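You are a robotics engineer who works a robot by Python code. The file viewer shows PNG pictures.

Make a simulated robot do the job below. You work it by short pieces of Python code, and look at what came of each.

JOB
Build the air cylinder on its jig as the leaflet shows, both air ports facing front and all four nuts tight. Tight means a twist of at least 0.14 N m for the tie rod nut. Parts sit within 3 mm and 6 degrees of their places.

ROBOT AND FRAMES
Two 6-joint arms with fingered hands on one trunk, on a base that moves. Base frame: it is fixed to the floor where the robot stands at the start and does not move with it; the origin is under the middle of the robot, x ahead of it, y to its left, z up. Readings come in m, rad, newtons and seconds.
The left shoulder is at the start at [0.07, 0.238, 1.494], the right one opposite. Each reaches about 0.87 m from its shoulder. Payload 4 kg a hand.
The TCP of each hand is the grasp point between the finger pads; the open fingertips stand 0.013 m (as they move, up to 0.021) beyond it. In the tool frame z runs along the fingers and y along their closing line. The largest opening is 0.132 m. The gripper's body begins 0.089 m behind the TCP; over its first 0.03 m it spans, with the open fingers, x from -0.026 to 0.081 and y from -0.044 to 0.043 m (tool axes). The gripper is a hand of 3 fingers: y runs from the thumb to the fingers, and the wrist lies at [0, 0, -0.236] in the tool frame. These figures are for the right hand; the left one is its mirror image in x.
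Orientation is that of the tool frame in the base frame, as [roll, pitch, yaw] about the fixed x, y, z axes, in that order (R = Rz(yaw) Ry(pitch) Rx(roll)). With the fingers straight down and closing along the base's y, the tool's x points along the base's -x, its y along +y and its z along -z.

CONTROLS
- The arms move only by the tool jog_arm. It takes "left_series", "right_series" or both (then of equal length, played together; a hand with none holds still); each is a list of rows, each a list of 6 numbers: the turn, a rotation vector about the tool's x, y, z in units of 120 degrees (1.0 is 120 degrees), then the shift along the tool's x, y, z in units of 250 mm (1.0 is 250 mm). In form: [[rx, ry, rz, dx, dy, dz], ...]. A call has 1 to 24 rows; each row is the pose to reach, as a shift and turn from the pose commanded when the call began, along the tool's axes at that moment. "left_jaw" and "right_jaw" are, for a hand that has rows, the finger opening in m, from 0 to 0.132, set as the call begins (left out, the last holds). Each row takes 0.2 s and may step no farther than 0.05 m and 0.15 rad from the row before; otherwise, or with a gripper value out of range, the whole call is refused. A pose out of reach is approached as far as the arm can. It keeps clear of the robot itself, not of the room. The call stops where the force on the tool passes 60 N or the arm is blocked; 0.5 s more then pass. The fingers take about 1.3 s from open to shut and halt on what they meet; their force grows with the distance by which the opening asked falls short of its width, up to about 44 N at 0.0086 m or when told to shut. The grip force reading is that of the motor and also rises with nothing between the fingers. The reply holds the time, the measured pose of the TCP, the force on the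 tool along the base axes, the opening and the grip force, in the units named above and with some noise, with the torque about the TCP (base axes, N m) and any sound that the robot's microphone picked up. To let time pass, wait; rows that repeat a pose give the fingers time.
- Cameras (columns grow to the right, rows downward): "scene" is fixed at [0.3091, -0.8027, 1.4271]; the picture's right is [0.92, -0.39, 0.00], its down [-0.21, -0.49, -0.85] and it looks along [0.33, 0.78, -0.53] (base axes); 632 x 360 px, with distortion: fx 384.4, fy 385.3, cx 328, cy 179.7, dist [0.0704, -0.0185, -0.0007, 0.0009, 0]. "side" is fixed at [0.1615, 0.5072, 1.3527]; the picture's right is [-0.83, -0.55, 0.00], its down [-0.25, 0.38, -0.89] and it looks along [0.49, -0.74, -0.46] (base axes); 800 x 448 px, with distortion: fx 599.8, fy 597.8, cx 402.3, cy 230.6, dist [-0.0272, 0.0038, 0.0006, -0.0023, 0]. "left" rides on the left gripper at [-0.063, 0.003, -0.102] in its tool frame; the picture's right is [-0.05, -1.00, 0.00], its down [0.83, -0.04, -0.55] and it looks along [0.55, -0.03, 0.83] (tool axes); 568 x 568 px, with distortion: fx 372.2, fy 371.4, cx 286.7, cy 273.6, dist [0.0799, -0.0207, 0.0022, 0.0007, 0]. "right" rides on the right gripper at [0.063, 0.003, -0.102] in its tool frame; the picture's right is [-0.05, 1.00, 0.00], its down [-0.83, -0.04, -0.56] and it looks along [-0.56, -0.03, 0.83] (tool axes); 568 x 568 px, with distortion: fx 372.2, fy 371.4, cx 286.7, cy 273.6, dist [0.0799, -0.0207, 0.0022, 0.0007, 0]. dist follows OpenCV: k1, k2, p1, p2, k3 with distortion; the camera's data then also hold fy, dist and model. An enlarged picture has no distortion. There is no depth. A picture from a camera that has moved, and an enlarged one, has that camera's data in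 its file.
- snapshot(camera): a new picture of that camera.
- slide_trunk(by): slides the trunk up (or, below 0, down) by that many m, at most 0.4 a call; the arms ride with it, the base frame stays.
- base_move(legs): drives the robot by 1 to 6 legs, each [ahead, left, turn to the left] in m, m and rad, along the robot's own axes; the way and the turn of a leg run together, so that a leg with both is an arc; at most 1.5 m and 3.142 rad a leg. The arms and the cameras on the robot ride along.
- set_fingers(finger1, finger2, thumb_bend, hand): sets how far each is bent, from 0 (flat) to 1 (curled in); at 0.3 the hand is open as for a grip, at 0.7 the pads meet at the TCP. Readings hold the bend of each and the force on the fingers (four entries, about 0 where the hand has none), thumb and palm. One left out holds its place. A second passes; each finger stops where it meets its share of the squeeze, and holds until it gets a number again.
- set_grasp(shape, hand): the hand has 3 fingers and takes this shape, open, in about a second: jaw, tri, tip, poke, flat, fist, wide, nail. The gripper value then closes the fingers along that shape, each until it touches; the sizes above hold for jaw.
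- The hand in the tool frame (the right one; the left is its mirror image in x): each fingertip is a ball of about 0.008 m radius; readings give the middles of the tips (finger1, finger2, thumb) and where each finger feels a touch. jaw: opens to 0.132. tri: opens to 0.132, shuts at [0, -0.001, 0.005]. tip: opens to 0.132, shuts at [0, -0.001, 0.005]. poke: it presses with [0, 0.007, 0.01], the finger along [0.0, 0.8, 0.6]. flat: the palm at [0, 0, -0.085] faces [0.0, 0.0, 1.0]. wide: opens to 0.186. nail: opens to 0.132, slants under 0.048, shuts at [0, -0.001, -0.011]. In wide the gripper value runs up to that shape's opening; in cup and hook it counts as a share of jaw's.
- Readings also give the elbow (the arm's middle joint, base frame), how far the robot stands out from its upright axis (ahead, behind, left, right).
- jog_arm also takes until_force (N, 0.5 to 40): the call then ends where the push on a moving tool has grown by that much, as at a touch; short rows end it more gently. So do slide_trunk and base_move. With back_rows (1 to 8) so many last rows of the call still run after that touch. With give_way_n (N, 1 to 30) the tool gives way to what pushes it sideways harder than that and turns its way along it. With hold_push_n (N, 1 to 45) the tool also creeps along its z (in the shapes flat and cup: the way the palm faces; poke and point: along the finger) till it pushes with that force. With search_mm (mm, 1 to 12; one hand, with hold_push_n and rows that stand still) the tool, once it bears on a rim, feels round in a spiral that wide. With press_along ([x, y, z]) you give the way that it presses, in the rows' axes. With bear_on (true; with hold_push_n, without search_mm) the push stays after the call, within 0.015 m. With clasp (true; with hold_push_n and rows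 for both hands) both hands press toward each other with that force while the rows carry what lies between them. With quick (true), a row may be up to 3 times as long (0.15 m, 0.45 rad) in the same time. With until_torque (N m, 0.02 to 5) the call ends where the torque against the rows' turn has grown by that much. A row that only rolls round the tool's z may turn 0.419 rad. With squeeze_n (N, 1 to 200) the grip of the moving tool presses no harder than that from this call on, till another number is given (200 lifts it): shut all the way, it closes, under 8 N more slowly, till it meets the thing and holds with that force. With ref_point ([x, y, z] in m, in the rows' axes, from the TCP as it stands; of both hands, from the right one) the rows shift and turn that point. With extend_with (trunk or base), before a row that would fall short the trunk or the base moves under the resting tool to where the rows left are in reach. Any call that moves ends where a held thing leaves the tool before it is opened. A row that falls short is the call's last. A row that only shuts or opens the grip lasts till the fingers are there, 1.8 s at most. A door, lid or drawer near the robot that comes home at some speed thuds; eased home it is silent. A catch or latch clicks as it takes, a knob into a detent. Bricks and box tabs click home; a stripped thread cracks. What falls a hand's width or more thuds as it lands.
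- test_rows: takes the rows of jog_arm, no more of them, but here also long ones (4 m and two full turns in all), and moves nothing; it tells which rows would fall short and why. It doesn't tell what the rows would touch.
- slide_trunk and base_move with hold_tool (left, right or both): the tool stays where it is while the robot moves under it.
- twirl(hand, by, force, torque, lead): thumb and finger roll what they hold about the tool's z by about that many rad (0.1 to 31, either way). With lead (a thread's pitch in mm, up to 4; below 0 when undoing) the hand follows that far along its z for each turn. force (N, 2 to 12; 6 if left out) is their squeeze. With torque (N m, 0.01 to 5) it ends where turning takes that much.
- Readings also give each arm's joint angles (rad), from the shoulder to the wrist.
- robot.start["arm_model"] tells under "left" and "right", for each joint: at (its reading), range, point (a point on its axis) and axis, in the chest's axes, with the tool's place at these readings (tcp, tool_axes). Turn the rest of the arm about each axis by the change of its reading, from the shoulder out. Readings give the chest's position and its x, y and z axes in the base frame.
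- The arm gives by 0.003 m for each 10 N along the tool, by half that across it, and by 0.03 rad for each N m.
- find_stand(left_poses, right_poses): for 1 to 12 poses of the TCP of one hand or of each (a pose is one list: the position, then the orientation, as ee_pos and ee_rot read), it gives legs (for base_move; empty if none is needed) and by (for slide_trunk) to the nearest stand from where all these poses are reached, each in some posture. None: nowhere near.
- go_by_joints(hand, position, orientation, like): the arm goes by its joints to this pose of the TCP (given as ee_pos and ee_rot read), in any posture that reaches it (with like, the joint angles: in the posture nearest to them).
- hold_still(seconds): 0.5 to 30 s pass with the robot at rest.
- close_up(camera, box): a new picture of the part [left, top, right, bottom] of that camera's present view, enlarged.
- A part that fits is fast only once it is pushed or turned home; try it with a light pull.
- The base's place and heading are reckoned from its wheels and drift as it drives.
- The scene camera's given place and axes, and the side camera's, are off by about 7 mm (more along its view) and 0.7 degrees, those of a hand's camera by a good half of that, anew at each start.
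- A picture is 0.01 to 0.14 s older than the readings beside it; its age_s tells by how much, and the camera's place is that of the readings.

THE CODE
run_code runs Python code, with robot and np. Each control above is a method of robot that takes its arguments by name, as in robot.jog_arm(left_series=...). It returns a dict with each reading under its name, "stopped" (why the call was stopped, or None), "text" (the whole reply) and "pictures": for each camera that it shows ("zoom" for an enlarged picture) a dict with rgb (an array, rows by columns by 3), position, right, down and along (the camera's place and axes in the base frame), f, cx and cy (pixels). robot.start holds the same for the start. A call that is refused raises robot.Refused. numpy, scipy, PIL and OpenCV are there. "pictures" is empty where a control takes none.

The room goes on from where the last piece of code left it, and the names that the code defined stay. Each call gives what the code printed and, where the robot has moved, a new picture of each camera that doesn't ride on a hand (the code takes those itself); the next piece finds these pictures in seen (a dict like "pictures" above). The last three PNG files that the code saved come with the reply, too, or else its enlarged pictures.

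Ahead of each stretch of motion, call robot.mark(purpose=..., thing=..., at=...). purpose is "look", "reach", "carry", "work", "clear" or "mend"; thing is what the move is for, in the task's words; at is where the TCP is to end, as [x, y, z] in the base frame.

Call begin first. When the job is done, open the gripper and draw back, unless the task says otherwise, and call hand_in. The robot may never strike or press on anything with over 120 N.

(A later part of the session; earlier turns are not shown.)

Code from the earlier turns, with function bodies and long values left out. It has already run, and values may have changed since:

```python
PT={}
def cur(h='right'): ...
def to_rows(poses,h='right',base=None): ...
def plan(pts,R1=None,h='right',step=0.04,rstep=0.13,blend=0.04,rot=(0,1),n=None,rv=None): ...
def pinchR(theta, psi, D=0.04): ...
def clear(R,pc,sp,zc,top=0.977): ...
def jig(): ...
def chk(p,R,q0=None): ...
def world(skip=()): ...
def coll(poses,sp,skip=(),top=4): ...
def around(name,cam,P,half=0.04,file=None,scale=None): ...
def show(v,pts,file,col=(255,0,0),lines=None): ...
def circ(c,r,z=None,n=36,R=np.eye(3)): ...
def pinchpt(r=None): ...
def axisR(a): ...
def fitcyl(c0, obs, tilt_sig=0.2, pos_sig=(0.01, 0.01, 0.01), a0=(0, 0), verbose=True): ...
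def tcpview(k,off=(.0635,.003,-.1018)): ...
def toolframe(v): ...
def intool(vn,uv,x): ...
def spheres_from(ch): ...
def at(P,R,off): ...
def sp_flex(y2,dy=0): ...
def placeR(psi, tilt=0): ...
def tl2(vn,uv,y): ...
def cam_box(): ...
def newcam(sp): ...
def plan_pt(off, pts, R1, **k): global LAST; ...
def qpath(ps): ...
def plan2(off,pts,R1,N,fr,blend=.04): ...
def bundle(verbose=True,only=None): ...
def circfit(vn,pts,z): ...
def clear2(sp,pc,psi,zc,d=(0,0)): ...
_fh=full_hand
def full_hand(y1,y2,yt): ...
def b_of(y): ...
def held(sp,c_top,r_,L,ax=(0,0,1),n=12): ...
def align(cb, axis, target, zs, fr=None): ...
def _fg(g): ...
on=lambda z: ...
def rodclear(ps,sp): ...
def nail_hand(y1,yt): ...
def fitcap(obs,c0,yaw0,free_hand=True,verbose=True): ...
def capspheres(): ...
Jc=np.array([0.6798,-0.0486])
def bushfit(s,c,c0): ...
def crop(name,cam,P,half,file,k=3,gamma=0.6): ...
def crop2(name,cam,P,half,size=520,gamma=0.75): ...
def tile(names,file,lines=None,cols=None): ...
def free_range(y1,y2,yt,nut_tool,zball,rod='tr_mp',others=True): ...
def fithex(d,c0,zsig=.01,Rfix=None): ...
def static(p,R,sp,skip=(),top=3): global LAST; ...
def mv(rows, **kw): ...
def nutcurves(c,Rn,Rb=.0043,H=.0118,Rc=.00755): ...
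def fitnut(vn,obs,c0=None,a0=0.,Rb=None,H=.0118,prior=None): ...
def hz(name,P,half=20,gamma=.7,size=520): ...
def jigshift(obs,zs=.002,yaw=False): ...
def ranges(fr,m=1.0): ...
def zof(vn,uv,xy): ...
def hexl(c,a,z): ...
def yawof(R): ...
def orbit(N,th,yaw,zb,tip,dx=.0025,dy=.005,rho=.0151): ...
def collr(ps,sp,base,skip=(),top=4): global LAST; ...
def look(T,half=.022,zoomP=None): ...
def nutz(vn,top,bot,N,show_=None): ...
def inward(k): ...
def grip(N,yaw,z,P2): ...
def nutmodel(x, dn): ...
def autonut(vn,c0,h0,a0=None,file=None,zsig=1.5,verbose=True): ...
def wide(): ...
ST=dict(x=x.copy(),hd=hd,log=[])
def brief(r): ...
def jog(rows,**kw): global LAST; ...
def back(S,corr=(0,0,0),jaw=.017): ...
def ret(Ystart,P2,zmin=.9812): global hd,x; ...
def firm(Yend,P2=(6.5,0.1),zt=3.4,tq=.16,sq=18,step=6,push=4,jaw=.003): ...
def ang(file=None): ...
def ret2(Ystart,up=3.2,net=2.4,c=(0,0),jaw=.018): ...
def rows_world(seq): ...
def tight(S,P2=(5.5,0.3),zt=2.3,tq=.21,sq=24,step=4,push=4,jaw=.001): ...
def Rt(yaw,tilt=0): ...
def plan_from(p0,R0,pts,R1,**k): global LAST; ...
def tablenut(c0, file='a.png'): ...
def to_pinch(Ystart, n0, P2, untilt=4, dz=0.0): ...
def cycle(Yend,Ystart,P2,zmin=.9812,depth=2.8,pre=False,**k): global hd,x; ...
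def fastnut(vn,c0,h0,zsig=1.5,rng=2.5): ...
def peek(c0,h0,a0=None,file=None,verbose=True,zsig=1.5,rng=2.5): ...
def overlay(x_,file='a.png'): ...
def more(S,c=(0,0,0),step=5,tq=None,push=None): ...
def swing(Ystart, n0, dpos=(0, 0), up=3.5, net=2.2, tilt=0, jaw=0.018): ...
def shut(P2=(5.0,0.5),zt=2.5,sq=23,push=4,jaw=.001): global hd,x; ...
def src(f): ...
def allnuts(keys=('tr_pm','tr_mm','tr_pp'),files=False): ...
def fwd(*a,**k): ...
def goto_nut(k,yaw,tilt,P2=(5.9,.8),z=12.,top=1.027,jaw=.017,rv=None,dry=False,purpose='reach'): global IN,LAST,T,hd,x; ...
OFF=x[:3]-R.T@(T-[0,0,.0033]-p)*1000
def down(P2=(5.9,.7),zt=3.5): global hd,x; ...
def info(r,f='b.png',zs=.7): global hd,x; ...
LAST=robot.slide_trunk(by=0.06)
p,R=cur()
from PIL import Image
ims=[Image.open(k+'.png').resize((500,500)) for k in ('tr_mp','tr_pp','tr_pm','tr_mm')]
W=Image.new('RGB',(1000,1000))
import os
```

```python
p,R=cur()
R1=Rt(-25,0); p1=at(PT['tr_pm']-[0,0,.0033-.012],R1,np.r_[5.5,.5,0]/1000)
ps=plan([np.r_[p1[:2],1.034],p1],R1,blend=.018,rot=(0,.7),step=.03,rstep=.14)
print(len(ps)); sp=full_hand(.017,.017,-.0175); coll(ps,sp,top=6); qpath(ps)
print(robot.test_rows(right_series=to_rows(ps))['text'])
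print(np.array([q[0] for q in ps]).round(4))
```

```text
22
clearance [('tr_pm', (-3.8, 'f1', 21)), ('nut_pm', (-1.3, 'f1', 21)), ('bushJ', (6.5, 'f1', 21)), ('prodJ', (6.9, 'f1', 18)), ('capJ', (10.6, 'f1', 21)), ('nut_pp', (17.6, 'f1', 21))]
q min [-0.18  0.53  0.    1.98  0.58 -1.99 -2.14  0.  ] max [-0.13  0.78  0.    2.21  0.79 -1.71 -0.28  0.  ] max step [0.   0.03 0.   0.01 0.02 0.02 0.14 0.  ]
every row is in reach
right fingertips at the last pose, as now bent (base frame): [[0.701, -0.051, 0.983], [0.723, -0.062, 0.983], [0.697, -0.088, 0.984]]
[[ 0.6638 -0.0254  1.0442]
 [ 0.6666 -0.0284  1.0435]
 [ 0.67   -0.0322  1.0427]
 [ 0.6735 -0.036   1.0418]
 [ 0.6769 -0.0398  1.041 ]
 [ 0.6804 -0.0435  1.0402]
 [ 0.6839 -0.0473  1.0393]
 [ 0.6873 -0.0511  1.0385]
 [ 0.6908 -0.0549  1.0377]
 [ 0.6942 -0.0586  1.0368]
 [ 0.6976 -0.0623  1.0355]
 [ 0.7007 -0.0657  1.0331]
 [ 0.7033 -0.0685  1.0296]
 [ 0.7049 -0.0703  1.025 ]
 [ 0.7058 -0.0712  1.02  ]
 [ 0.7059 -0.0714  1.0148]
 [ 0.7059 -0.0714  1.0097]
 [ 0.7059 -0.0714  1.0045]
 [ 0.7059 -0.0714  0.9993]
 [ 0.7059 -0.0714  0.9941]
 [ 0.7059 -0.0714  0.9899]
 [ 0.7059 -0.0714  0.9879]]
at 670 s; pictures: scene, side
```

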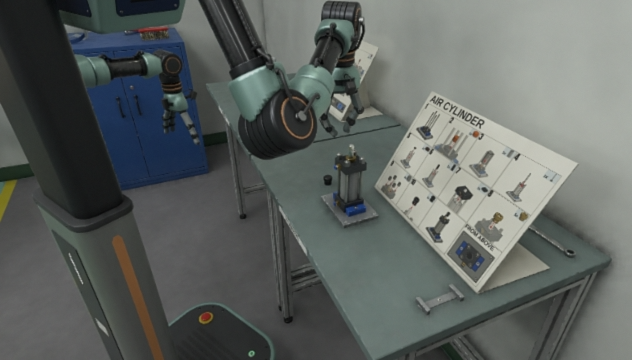

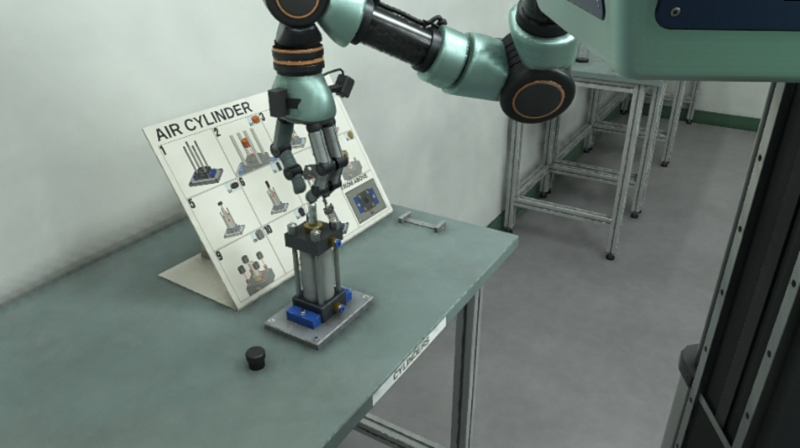

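```python
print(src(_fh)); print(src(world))
nm,P,rad=sp
pp,RR=ps[-1]; W=P@RR.T+pp
d=np.linalg.norm(W[:,:2]-PT['tr_pm'][:2],axis=1)
for j in np.argsort(d+np.maximum(W[:,2]-.9792,0)-rad)[:6]: print(nm[j],(P[j]*1000).round(1),rad[j],d[j].round(4),W[j,2].round(4))
print(p1, PT['tr_pm'], RR.T@(PT['tr_pm']-pp))
```

```text
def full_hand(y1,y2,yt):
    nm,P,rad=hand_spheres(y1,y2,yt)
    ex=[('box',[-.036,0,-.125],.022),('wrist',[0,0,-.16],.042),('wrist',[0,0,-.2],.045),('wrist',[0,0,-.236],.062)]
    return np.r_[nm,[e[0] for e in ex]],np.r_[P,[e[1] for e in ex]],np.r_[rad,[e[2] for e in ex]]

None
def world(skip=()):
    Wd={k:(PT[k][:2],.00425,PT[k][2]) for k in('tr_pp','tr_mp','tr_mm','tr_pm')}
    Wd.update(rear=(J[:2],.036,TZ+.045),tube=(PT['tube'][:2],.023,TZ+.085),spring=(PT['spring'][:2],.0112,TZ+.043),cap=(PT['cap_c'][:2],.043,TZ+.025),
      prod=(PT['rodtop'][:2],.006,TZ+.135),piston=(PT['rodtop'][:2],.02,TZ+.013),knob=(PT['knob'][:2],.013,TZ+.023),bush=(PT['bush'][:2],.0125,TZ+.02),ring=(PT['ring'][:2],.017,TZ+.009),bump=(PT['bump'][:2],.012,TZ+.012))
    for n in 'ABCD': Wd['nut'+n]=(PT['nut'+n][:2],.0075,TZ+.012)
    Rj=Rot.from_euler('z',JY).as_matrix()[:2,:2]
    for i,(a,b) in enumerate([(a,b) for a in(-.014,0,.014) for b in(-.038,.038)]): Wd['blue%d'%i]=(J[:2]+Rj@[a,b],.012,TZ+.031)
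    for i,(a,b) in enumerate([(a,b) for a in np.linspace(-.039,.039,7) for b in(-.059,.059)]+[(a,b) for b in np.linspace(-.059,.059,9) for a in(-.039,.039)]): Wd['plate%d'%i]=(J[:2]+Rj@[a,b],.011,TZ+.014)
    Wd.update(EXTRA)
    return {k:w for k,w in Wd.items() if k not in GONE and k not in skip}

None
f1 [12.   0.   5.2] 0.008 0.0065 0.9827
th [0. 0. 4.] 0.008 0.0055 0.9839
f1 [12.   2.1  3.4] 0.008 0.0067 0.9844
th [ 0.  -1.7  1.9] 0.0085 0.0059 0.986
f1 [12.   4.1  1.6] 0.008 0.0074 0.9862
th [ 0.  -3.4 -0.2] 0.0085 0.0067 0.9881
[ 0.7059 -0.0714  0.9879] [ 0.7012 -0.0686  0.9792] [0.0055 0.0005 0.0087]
at 670 s; pictures: none, as the robot has not moved
```

```python
sp=full_hand(17.5,17,-17.5); c=coll(ps,sp,top=6)
if c>1.5:
    robot.mark(purpose='reach',thing='tie rod nut',at=[float(v) for v in p1-[0,0,.009]])
    LAST=robot.jog_arm(right_series=to_rows(ps),right_jaw=.017); T=PT['tr_pm'].copy(); IN=136.9; brief(LAST)
    p,R=cur(); c0=R.T@(T-[0,0,.0033]-p)*1000; print(c0); x,hd=peek(c0-[.3,1,0],3.3,file='b.png',zsig=1.,rng=3)
```

```text
clearance [('nut_pm', (4.6, 'f1', 21)), ('bushJ', (5.8, 'f1', 21)), ('tr_pm', (5.9, 'th', 21)), ('nut_pp', (7.9, 'f1', 21)), ('tr_pp', (8.2, 'f1', 21)), ('prodJ', (8.8, 'f1', 16))]
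  t 674.9 yaw -24.9 F [ 0.5 -0.3  0.4] Tnut -0.01 ff [0.0, 0.0, 0.1] tips y [17.5, 16.7, -17.6] stop  
[ 5.518   1.1742 12.5098]
nut top in tool [ 4.95 -0.08 12.43] angle in tool 34.2 corner heading 0.8 rod above nut 3.28 ztcp 0.9884
at 675 s; pictures: scene, side, b.png
```

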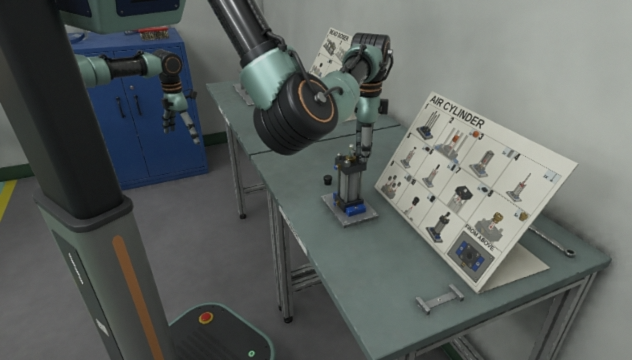

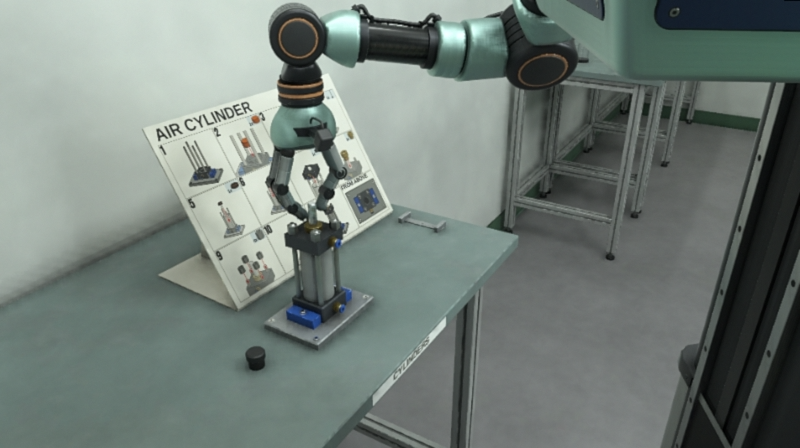

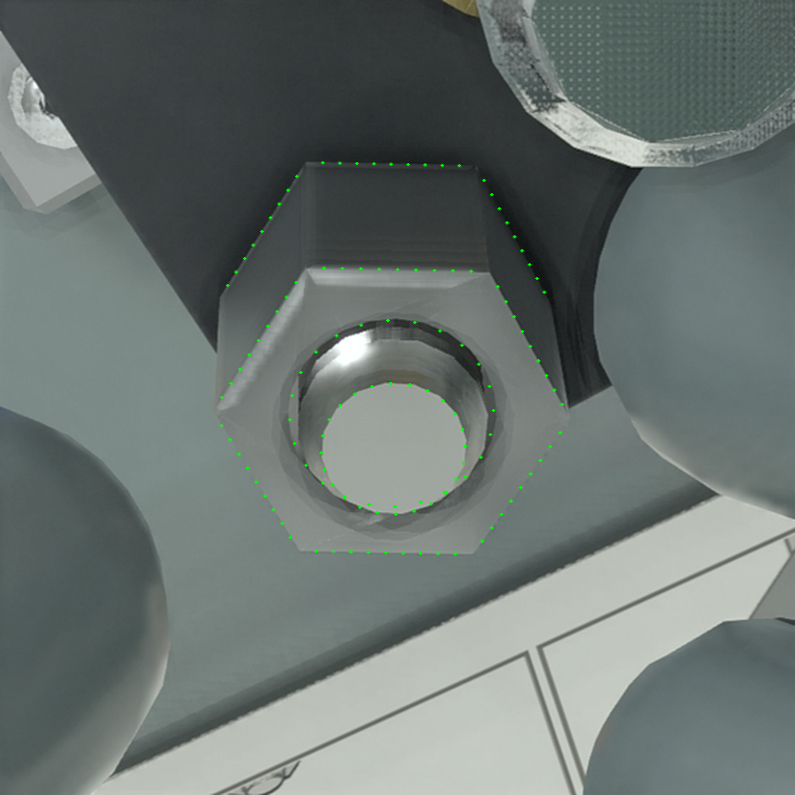

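```python
down(P2=(5.6,0.4),zt=4.0)
```

```text
t 676.0 yaw -24.9 F [1.  0.3 0.7] Tnut 0.016 ff [0.1, 0.0, 0.0] tips y [17.5, 16.7, -17.6] stop  
nut top in tool [5.54 0.07 3.62] angle in tool 34.0 corner heading 1.1 rod above nut 3.52 ztcp 0.9793
at 676 s; pictures: scene, side, b.png
```

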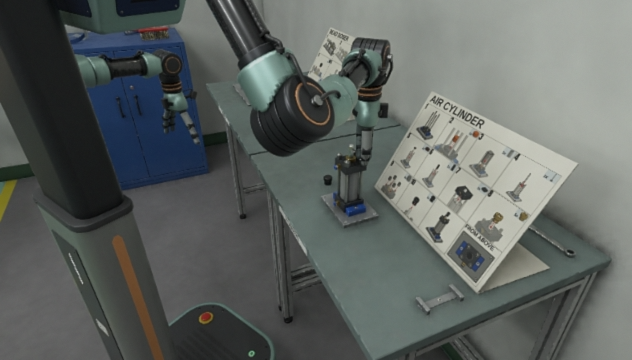

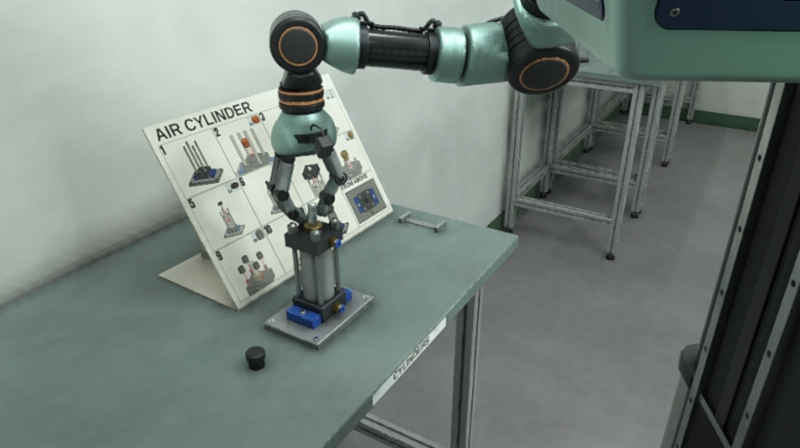

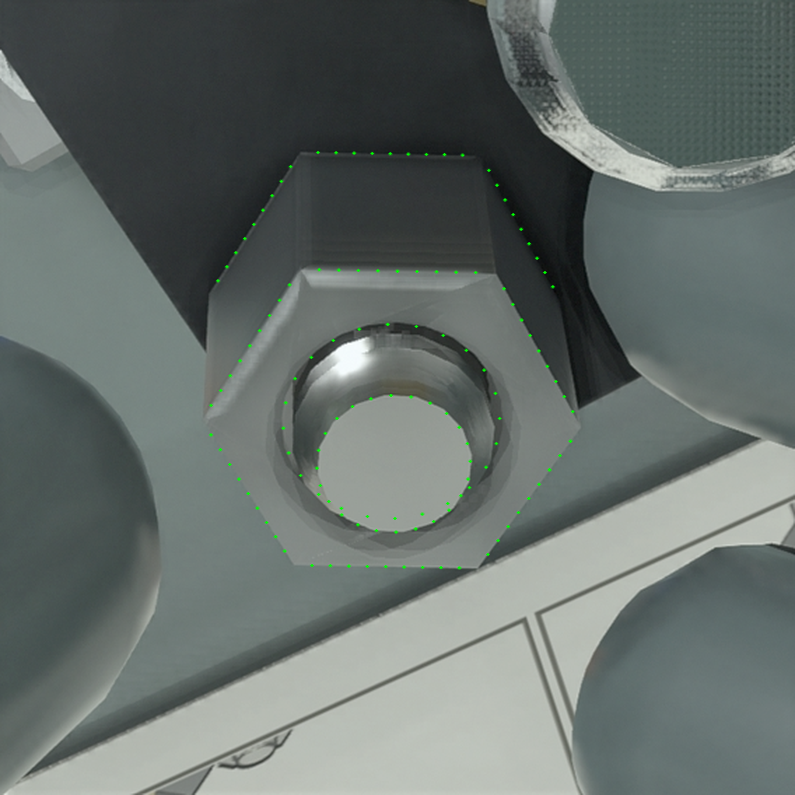

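```python
robot.mark(purpose='work',thing='tie rod nut',at=[float(v) for v in cur()[0]])
shut(P2=(5.6,0.4),zt=2.4,sq=22,push=4)
print(LAST['right_fingertips'])
```

```text
t 677.7 yaw -25.0 F [-1.3 -4.9  7. ] Tnut -0.047 ff [10.7, 0.0, 20.9] tips y [10.9, -3.0, -2.1] stop  
   touch [[0.0093, 0.0103, 0.0104], None, [0.0017, -0.0026, 0.0062]] 20.2
nut top in tool [6.08 3.07 3.22] angle in tool 37.0 corner heading 57.9 rod above nut 3.43 ztcp 0.979
[[0.0126, 0.0109, 0.0064], [-0.0115, -0.003, -0.0005], [0.0, -0.0021, 0.0006]]
at 678 s; pictures: scene, side, b.png
```

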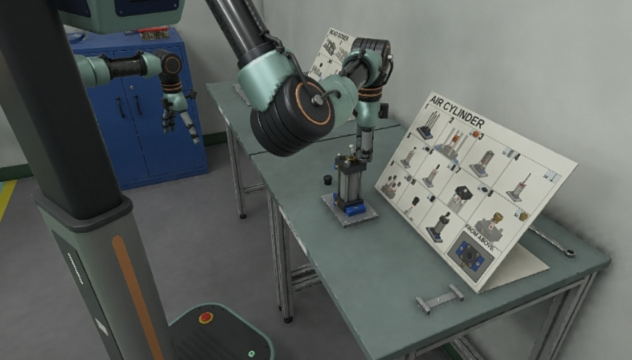

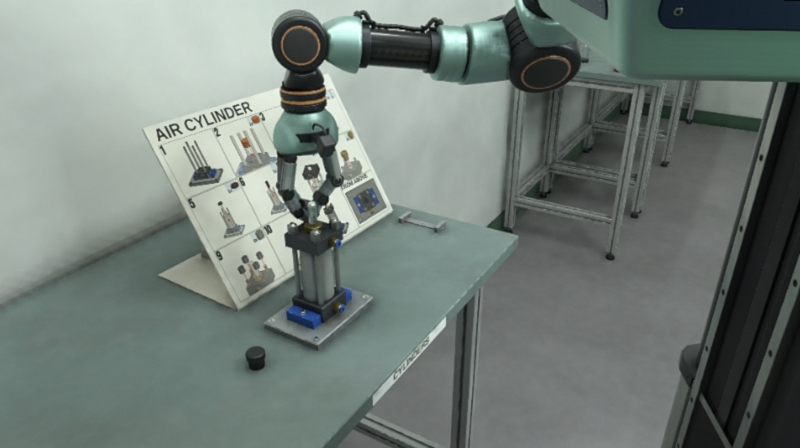

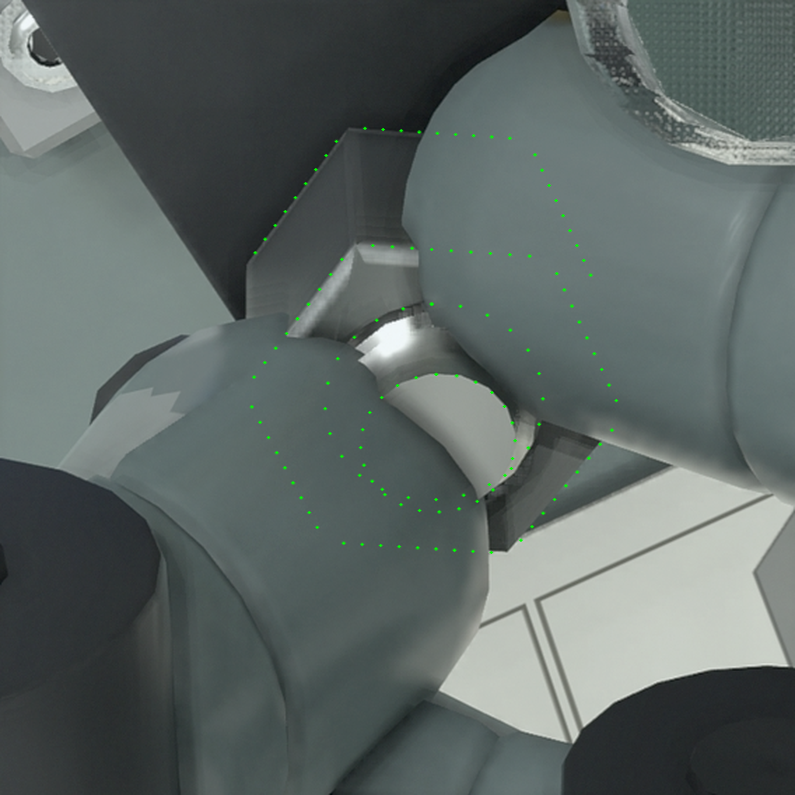

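```python
p,R=cur(); print(R.T@np.array(LAST['right_force']))
ST['ref']=[.007,.002,.005]
r=jog(rows_world([(a,0,(-.5*min(1,a/10),0,.2)) for a in (5,11,16)]),ref_point=ST['ref'],until_torque=.24)
info(r); print(cur()[1].T@np.array(LAST['right_force']))
```

```text
[-0.9359 -4.9859 -6.9975]
  t 679.1 yaw -40.2 F [-1.7 -3.5  4.4] Tnut 0.156 ff [27.6, 0.1, 34.6] tips y [12.2, -5.8, -0.4] stop stopped in row 3 (right hand): the torque grew by the amount asked; th 
   touch [[0.009, 0.0107, 0.0118], None, [0.0026, -0.0001, 0.0083]] T [-0.08, 0.05, 0.18] gf 21.8 tips z [7.6, -1.8, -0.4]
nut top in tool [6.91 4.71 4.95] angle in tool 22.2 corner heading 57.6 rod above nut 3.56 ztcp 0.9806
   by readings [6.8 5.9 6.5]
[-0.9649 -3.7951 -4.3779]
at 679 s; pictures: scene, side, b.png
```

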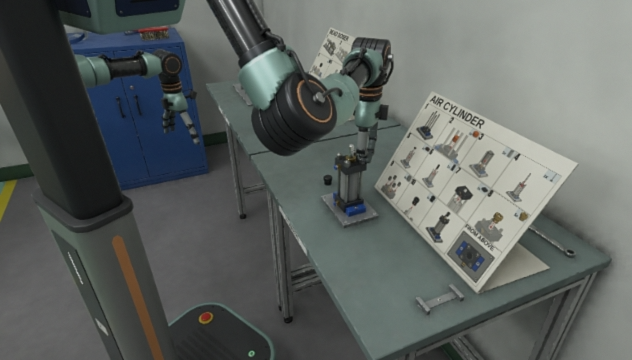

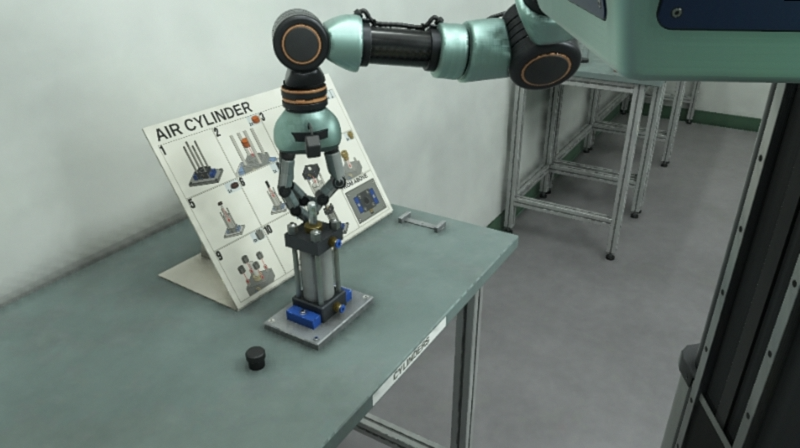

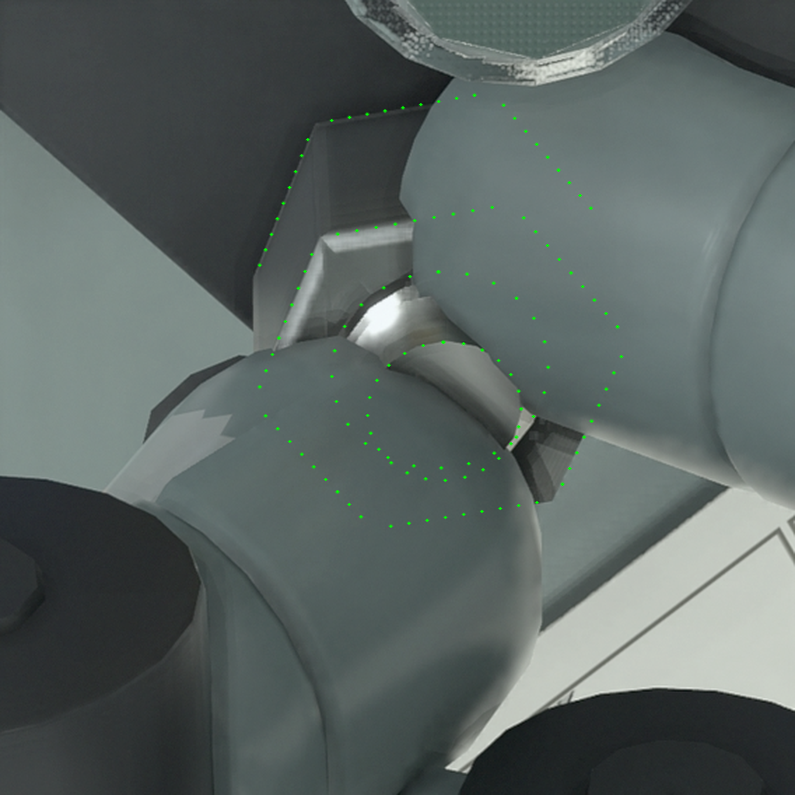

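```python
ST['ref']=[.007,.004,.005]
r=jog(rows_world([(2,0,(0,0,.5)),(4.5,0,(0,0,.8)),(4.5,0,(0,0,.8))]),ref_point=ST['ref'],until_torque=.09)
info(r); print(cur()[1].T@np.array(LAST['right_force']))
```

```text
t 680.3 yaw -44.0 F [-1.2 -1.  -0.4] Tnut 0.148 ff [28.7, 0.1, 36.6] tips y [12.5, -5.8, -0.4] stop stopped in row 3 (right hand): the torque grew by the amount asked; th 
   touch [[0.0093, 0.0121, 0.0131], None, [0.0041, 0.0003, 0.0089]] T [-0.01, 0.07, 0.16] gf 21.9 tips z [7.2, -1.8, -0.4]
nut top in tool [6.45 5.31 5.4 ] angle in tool 19.3 corner heading 56.7 rod above nut 3.5 ztcp 0.9811
   by readings [7.5 5.9 5.2]
[ 0.1671 -1.5495  0.4135]
at 680 s; pictures: scene, side, b.png
```

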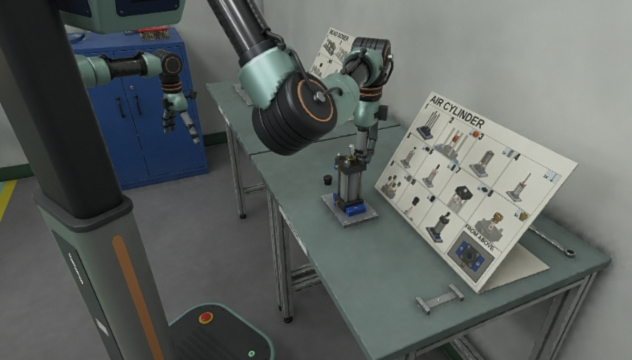

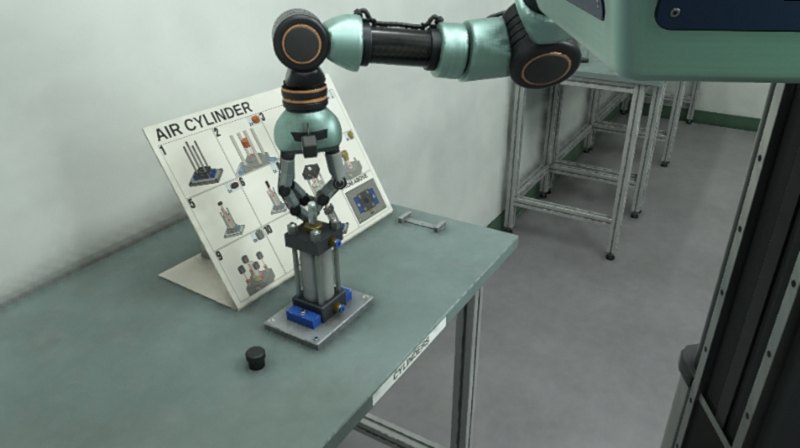

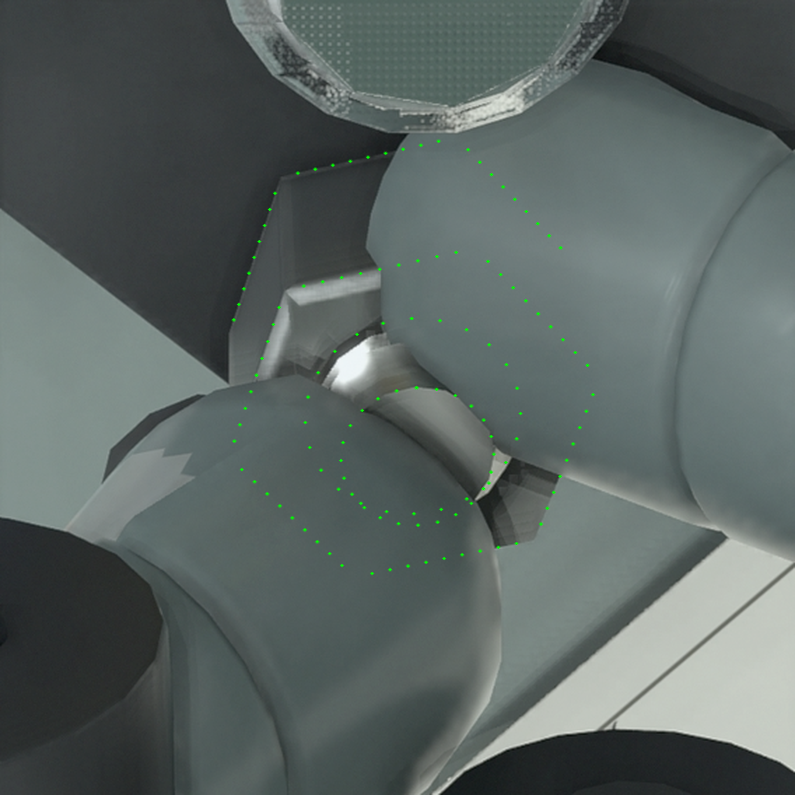

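```python
ST['ref']=[.007,.005,.005]
r=jog(rows_world([(1.5,0,(0,0,.5)),(3.2,0,(0,0,1.))]),ref_point=ST['ref'],until_torque=.15)
info(r); print(cur()[1].T@np.array(LAST['right_force']))
```

```text
t 681.2 yaw -45.0 F [-2.5 -0.6 -1. ] Tnut 0.168 ff [33.2, 0.0, 42.2] tips y [12.5, -5.8, -0.4] stop stopped in row 2 (right hand): the torque grew by the amount asked; th 
   touch [[0.0078, 0.0124, 0.0124], None, [0.0034, 0.0004, 0.0092]] T [-0.01, 0.12, 0.19] gf 22.0 tips z [7.2, -1.8, -0.4]
nut top in tool [6.53 5.3  5.33] angle in tool 19.1 corner heading 56.0 rod above nut 3.5 ztcp 0.981
   by readings [7.5 5.8 5.3]
[ 1.3403 -2.175   1.0408]
at 681 s; pictures: scene, side, b.png
```

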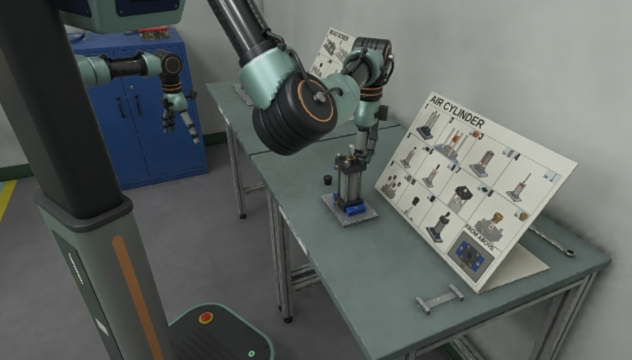

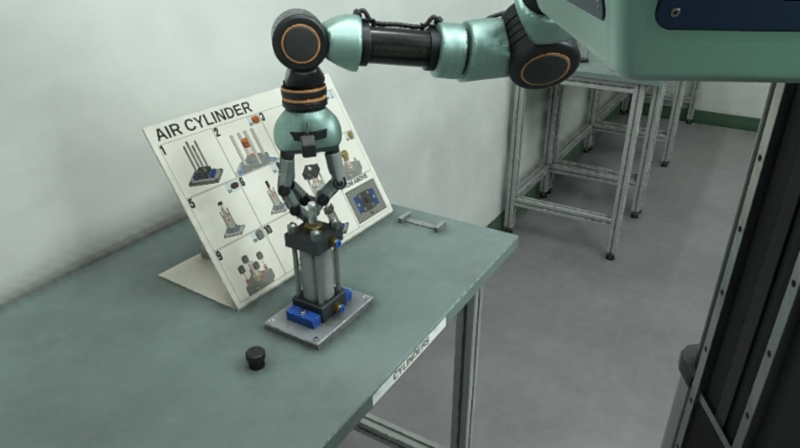

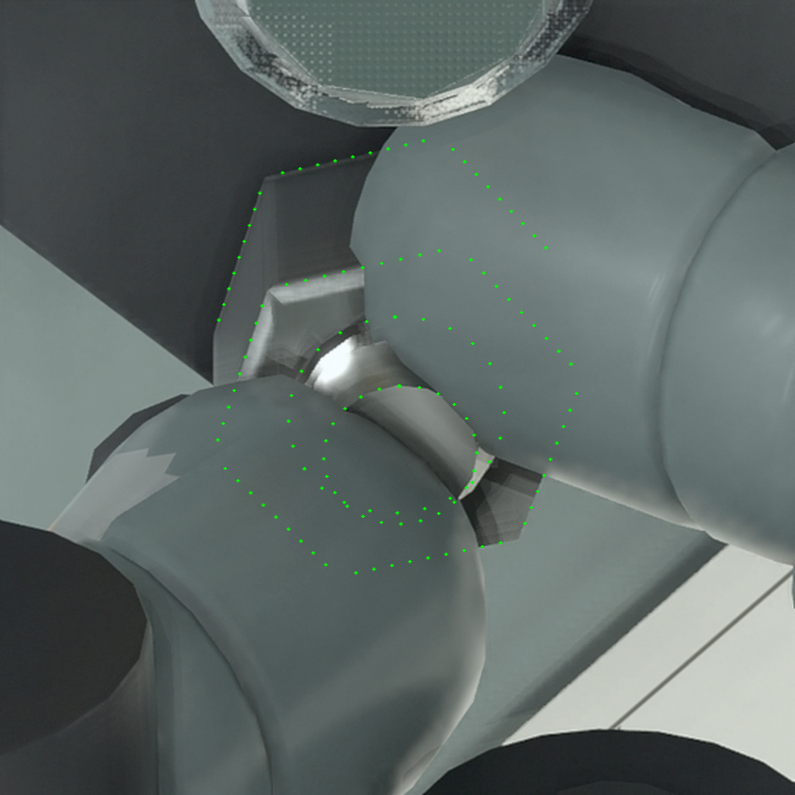

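```python
p,R=cur()
robot.mark(purpose='clear',thing='tie rod nut',at=[float(p[0]),float(p[1]),float(p[2]+.01)])
r=jog(rows_world([(-1,0,(0,0,-.2)),(-2.5,0,(0,0,-.5)),(-3,0,(0,0,-3)),(-3,0,(0,0,-8))]),jaw=.017,squeeze_n=14,ref_point=ST['ref'])
brief(r); print(r.get('right_touch'))
p,R=cur(); c0=R.T@(T-[0,0,.0033]-p)*1000; print(c0); x,hd=peek(c0-[.3,1,0],3.3,file='b.png',zsig=1.,rng=3)
OFF=x[:3]-c0; print(OFF)
print(allnuts(('tr_mp','tr_pp','tr_mm'),files=True))
ims=[Image.open(k+'.png').resize((500,500)) for k in ('tr_mp','tr_pp','tr_mm')]
W=Image.new('RGB',(1500,500))
for i,im in enumerate(ims): W.paste(im,(i*500,0))
W.save('all.png')
for k in ('tr_mp','tr_pp','tr_mm'): os.remove(k+'.png')
```

```text
t 682.3 yaw -42.3 F [-0.7  0.4  1.2] Tnut 0.005 ff [0.0, 0.1, 0.0] tips y [18.3, 15.0, -18.9] stop  
None
[ 7.4327  5.9863 13.209 ]
nut top in tool [ 6.98  4.85 12.38] angle in tool 20.6 corner heading 57.0 rod above nut 3.64 ztcp 0.9879
[-0.4524 -1.1397 -0.825 ]
[('tr_mp', np.float64(58.1), np.float64(3.32), [0.1, -0.1, -0.4]), ('tr_pp', np.float64(32.5), np.float64(3.34), [0.2, -0.2, -1.0]), ('tr_mm', np.float64(34.2), np.float64(3.22), [0.1, -0.3, -0.5])]
at 682 s; pictures: scene, side, b.png, all.png
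```

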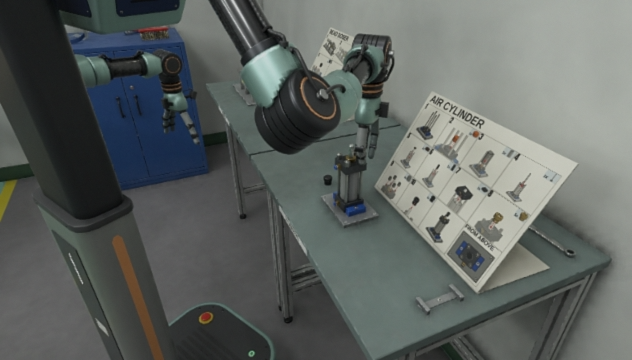

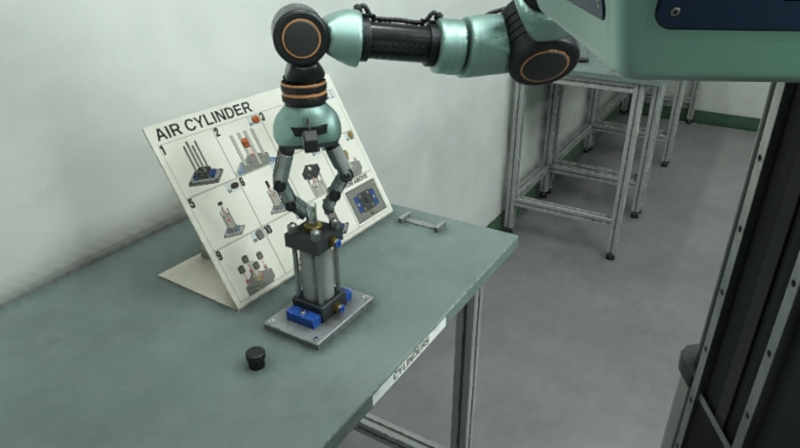

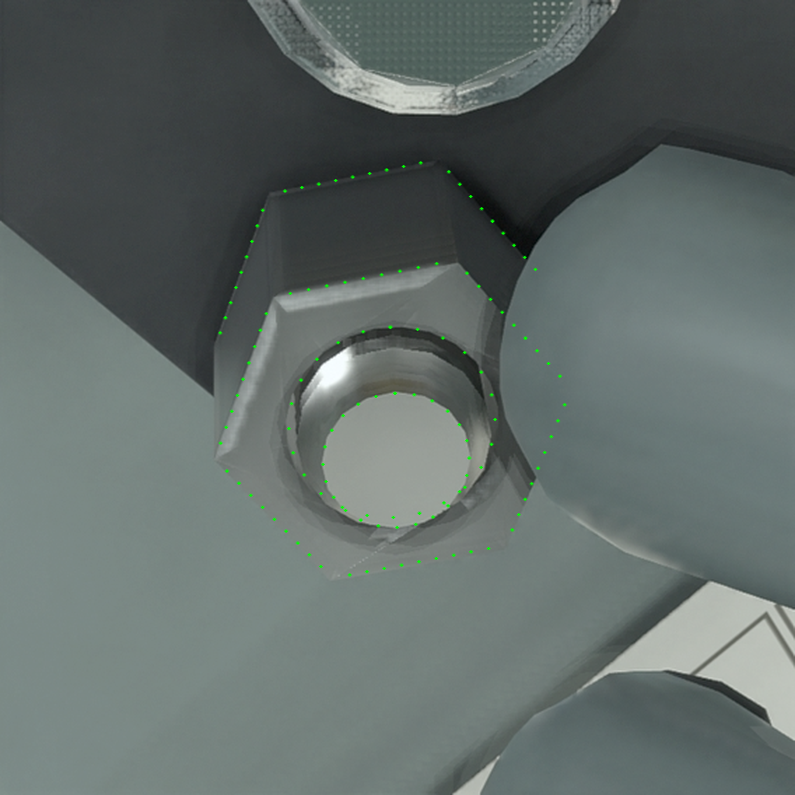

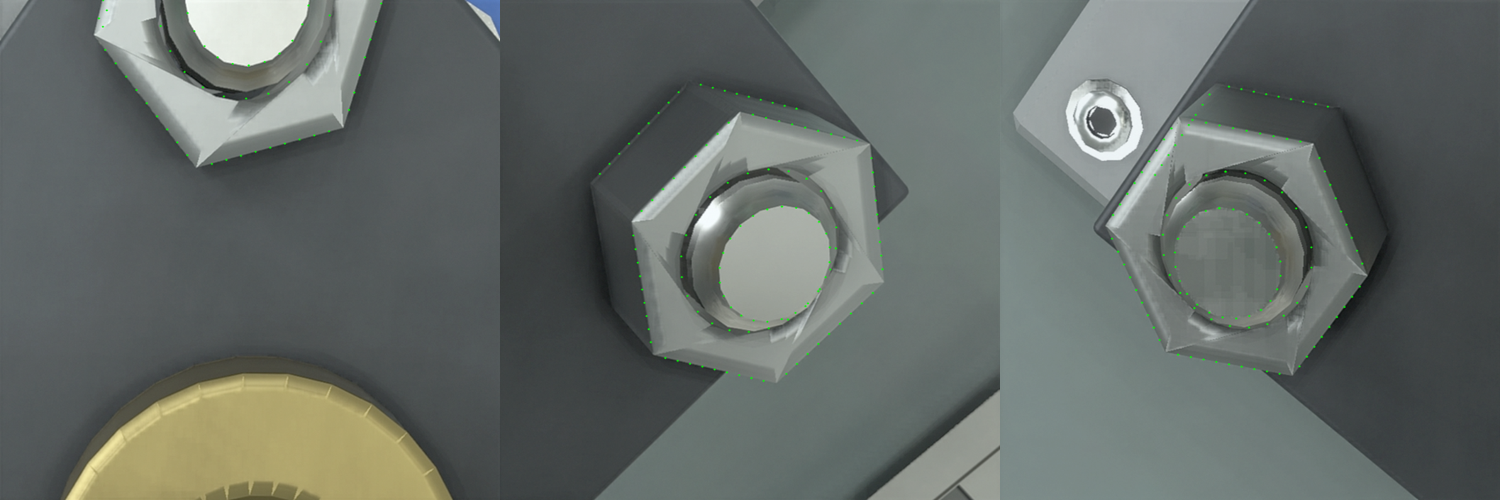

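```python
def heads(n=4,keys=('tr_pm','tr_mp','tr_pp','tr_mm')):
    p,R=cur(); out={k:[] for k in keys}
    for i in range(n):
        for k in keys:
            c0=R.T@(PT[k]-[0,0,.0033]-p)*1000+OFF
            x_,h_=peek(c0,3.3,verbose=False,zsig=1.,rng=1.5); out[k].append(x_[3]%60)
    print(LAST['clock'],round(np.degrees(yawof(R)),2),{k:(round(float(np.median(v)),2),round(float(np.std(v)),2)) for k,v in out.items()})
heads()
LAST=robot.hold_still(seconds=12.0); heads()
```

```text
682.3 -42.32 {'tr_pm': (21.52, 0.0), 'tr_mp': (19.57, 0.08), 'tr_pp': (45.15, 0.0), 'tr_mm': (43.5, 0.0)}
694.3 -42.32 {'tr_pm': (21.0, 0.08), 'tr_mp': (19.8, 0.0), 'tr_pp': (45.0, 0.07), 'tr_mm': (43.35, 0.1)}
at 694 s; pictures: scene, side, 1452_zoom.png, 1453_zoom.png, 1454_zoom.png
```

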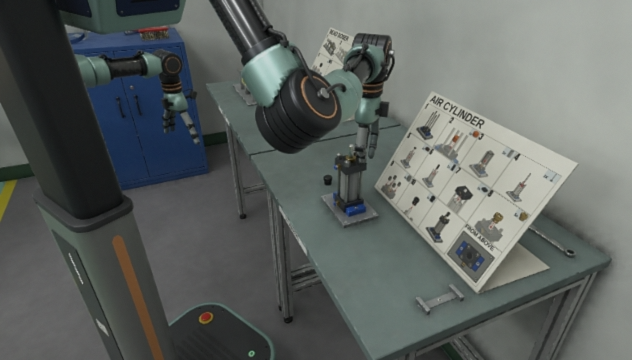

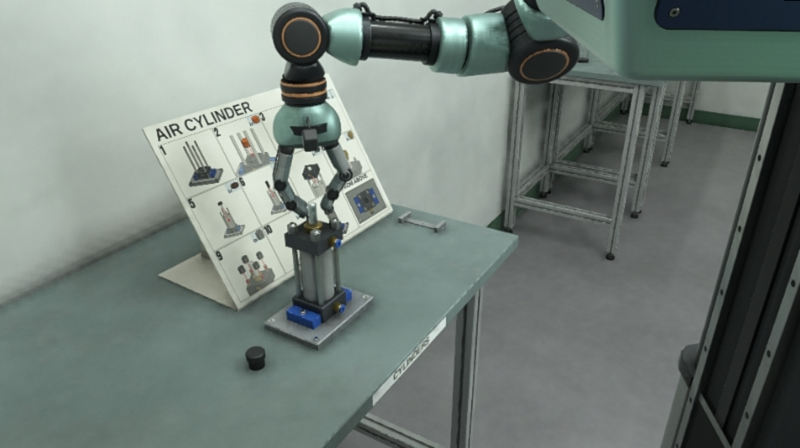

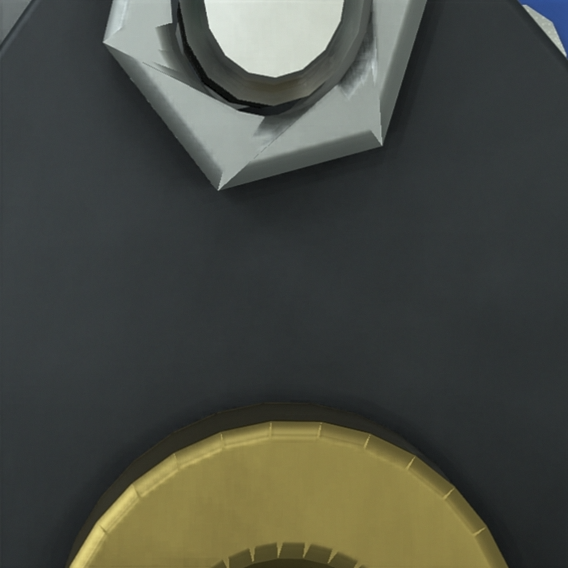

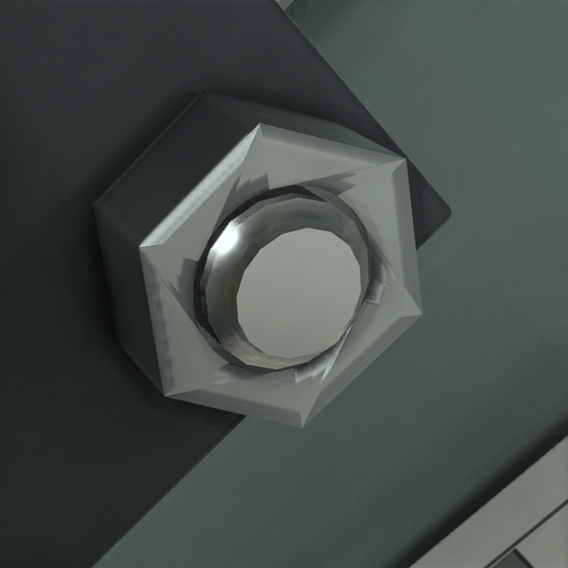

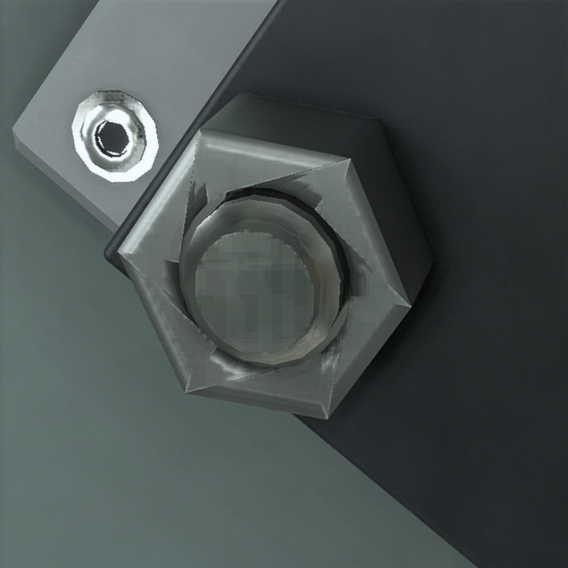

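```python
def goto2(k,yaw,P2=(5.9,1.5),z=11.,top=1.028,rv=None,dry=False,rot=(.2,.8),lim=2.):
    global T,IN,x,hd,LAST,OFF
    p,R=cur(); Tn_=PT[k].copy(); R1=Rt(yaw,0); p1=at(Tn_-[0,0,.0033-z/1000],R1,np.r_[P2[0],P2[1],0]/1000)
    ps=plan([np.r_[p[:2],top+.004],np.r_[p1[:2],top+.004],p1],R1,blend=.018,rot=rot,step=.03,rstep=.145,rv=rv)
    sp=full_hand(17.5,17,-17.5); print(len(ps)); c=coll(ps[1:],sp,top=6); qpath(ps)
    if dry or c<lim: print(robot.test_rows(right_series=to_rows(ps))['text']); return
    robot.mark(purpose='reach',thing='tie rod nut',at=[float(v) for v in p1-[0,0,(z-3)/1000]])
    LAST=robot.jog_arm(right_series=to_rows(ps),right_jaw=.017); T=Tn_; IN=np.degrees(np.arctan2(*(Jc-T[:2])[::-1])); brief(LAST)
    p,R=cur(); c0=R.T@(T-[0,0,.0033]-p)*1000; print(c0); x,hd=peek(c0-[.4,1.2,0],3.3,file='b.png',zsig=1.,rng=3); OFF=x[:3]-c0
goto2('tr_mm',-112,dry=True)
```

```text
16
clearance [('tr_pm', (3.2, 'f1', 0)), ('nut_mm', (3.2, 'f1', 14)), ('nut_pm', (4.0, 'f1', 0)), ('tr_mm', (4.7, 'th', 14)), ('bushJ', (5.1, 'f1', 14)), ('prodJ', (7.1, 'f1', 10))]
q min [-0.34  0.72  0.    2.    0.68 -1.73 -0.02  0.  ] max [-0.19  0.89  0.    2.2   0.85 -1.66  1.33  0.  ] max step [0.03 0.03 0.   0.03 0.03 0.01 0.17 0.  ]
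every row is in reach
right fingertips at the last pose, as now bent (base frame): [[0.676, -0.069, 0.982], [0.667, -0.092, 0.982], [0.64, -0.068, 0.983]]
at 694 s; pictures: scene, side
```

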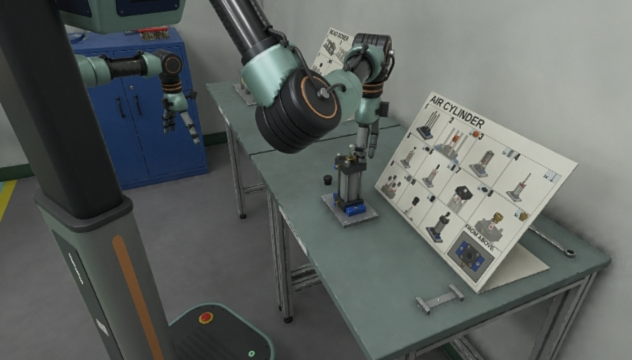

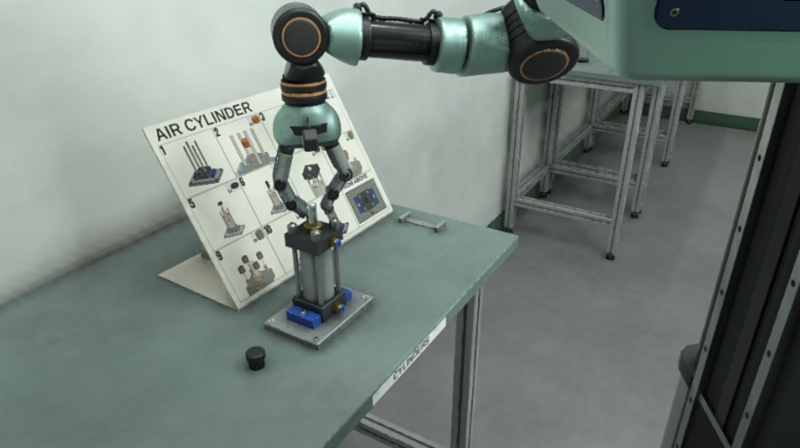

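```python
goto2('tr_mm',-112)
if abs(x[0]-5.6)<2 and abs(x[1]-.4)<2: down(P2=(5.7,0.4),zt=4.0)
```

```text
16
clearance [('tr_pm', (3.2, 'f1', 0)), ('nut_mm', (3.2, 'f1', 14)), ('nut_pm', (4.0, 'f1', 0)), ('tr_mm', (4.7, 'th', 14)), ('bushJ', (5.1, 'f1', 14)), ('prodJ', (7.1, 'f1', 10))]
q min [-0.34  0.72  0.    2.    0.68 -1.73 -0.02  0.  ] max [-0.19  0.89  0.    2.2   0.85 -1.66  1.33  0.  ] max step [0.03 0.03 0.   0.03 0.03 0.01 0.17 0.  ]
  t 697.8 yaw -111.9 F [0.1 0.3 0.8] Tnut -0.042 ff [0.1, 0.0, 0.1] tips y [16.0, 15.0, -18.0] stop  
[ 5.4144  2.3444 11.2978]
nut top in tool [ 4.82  1.51 12.27] angle in tool 33.4 corner heading 34.6 rod above nut 3.16 ztcp 0.9883
  t 698.7 yaw -112.0 F [ 0.5 -0.4  0.4] Tnut 0.005 ff [0.0, 0.0, 0.1] tips y [16.0, 15.0, -18.0] stop  
nut top in tool [6.41 0.21 4.68] angle in tool 34.0 corner heading 34.1 rod above nut 3.14 ztcp 0.9807
at 699 s; pictures: scene, side, b.png
```

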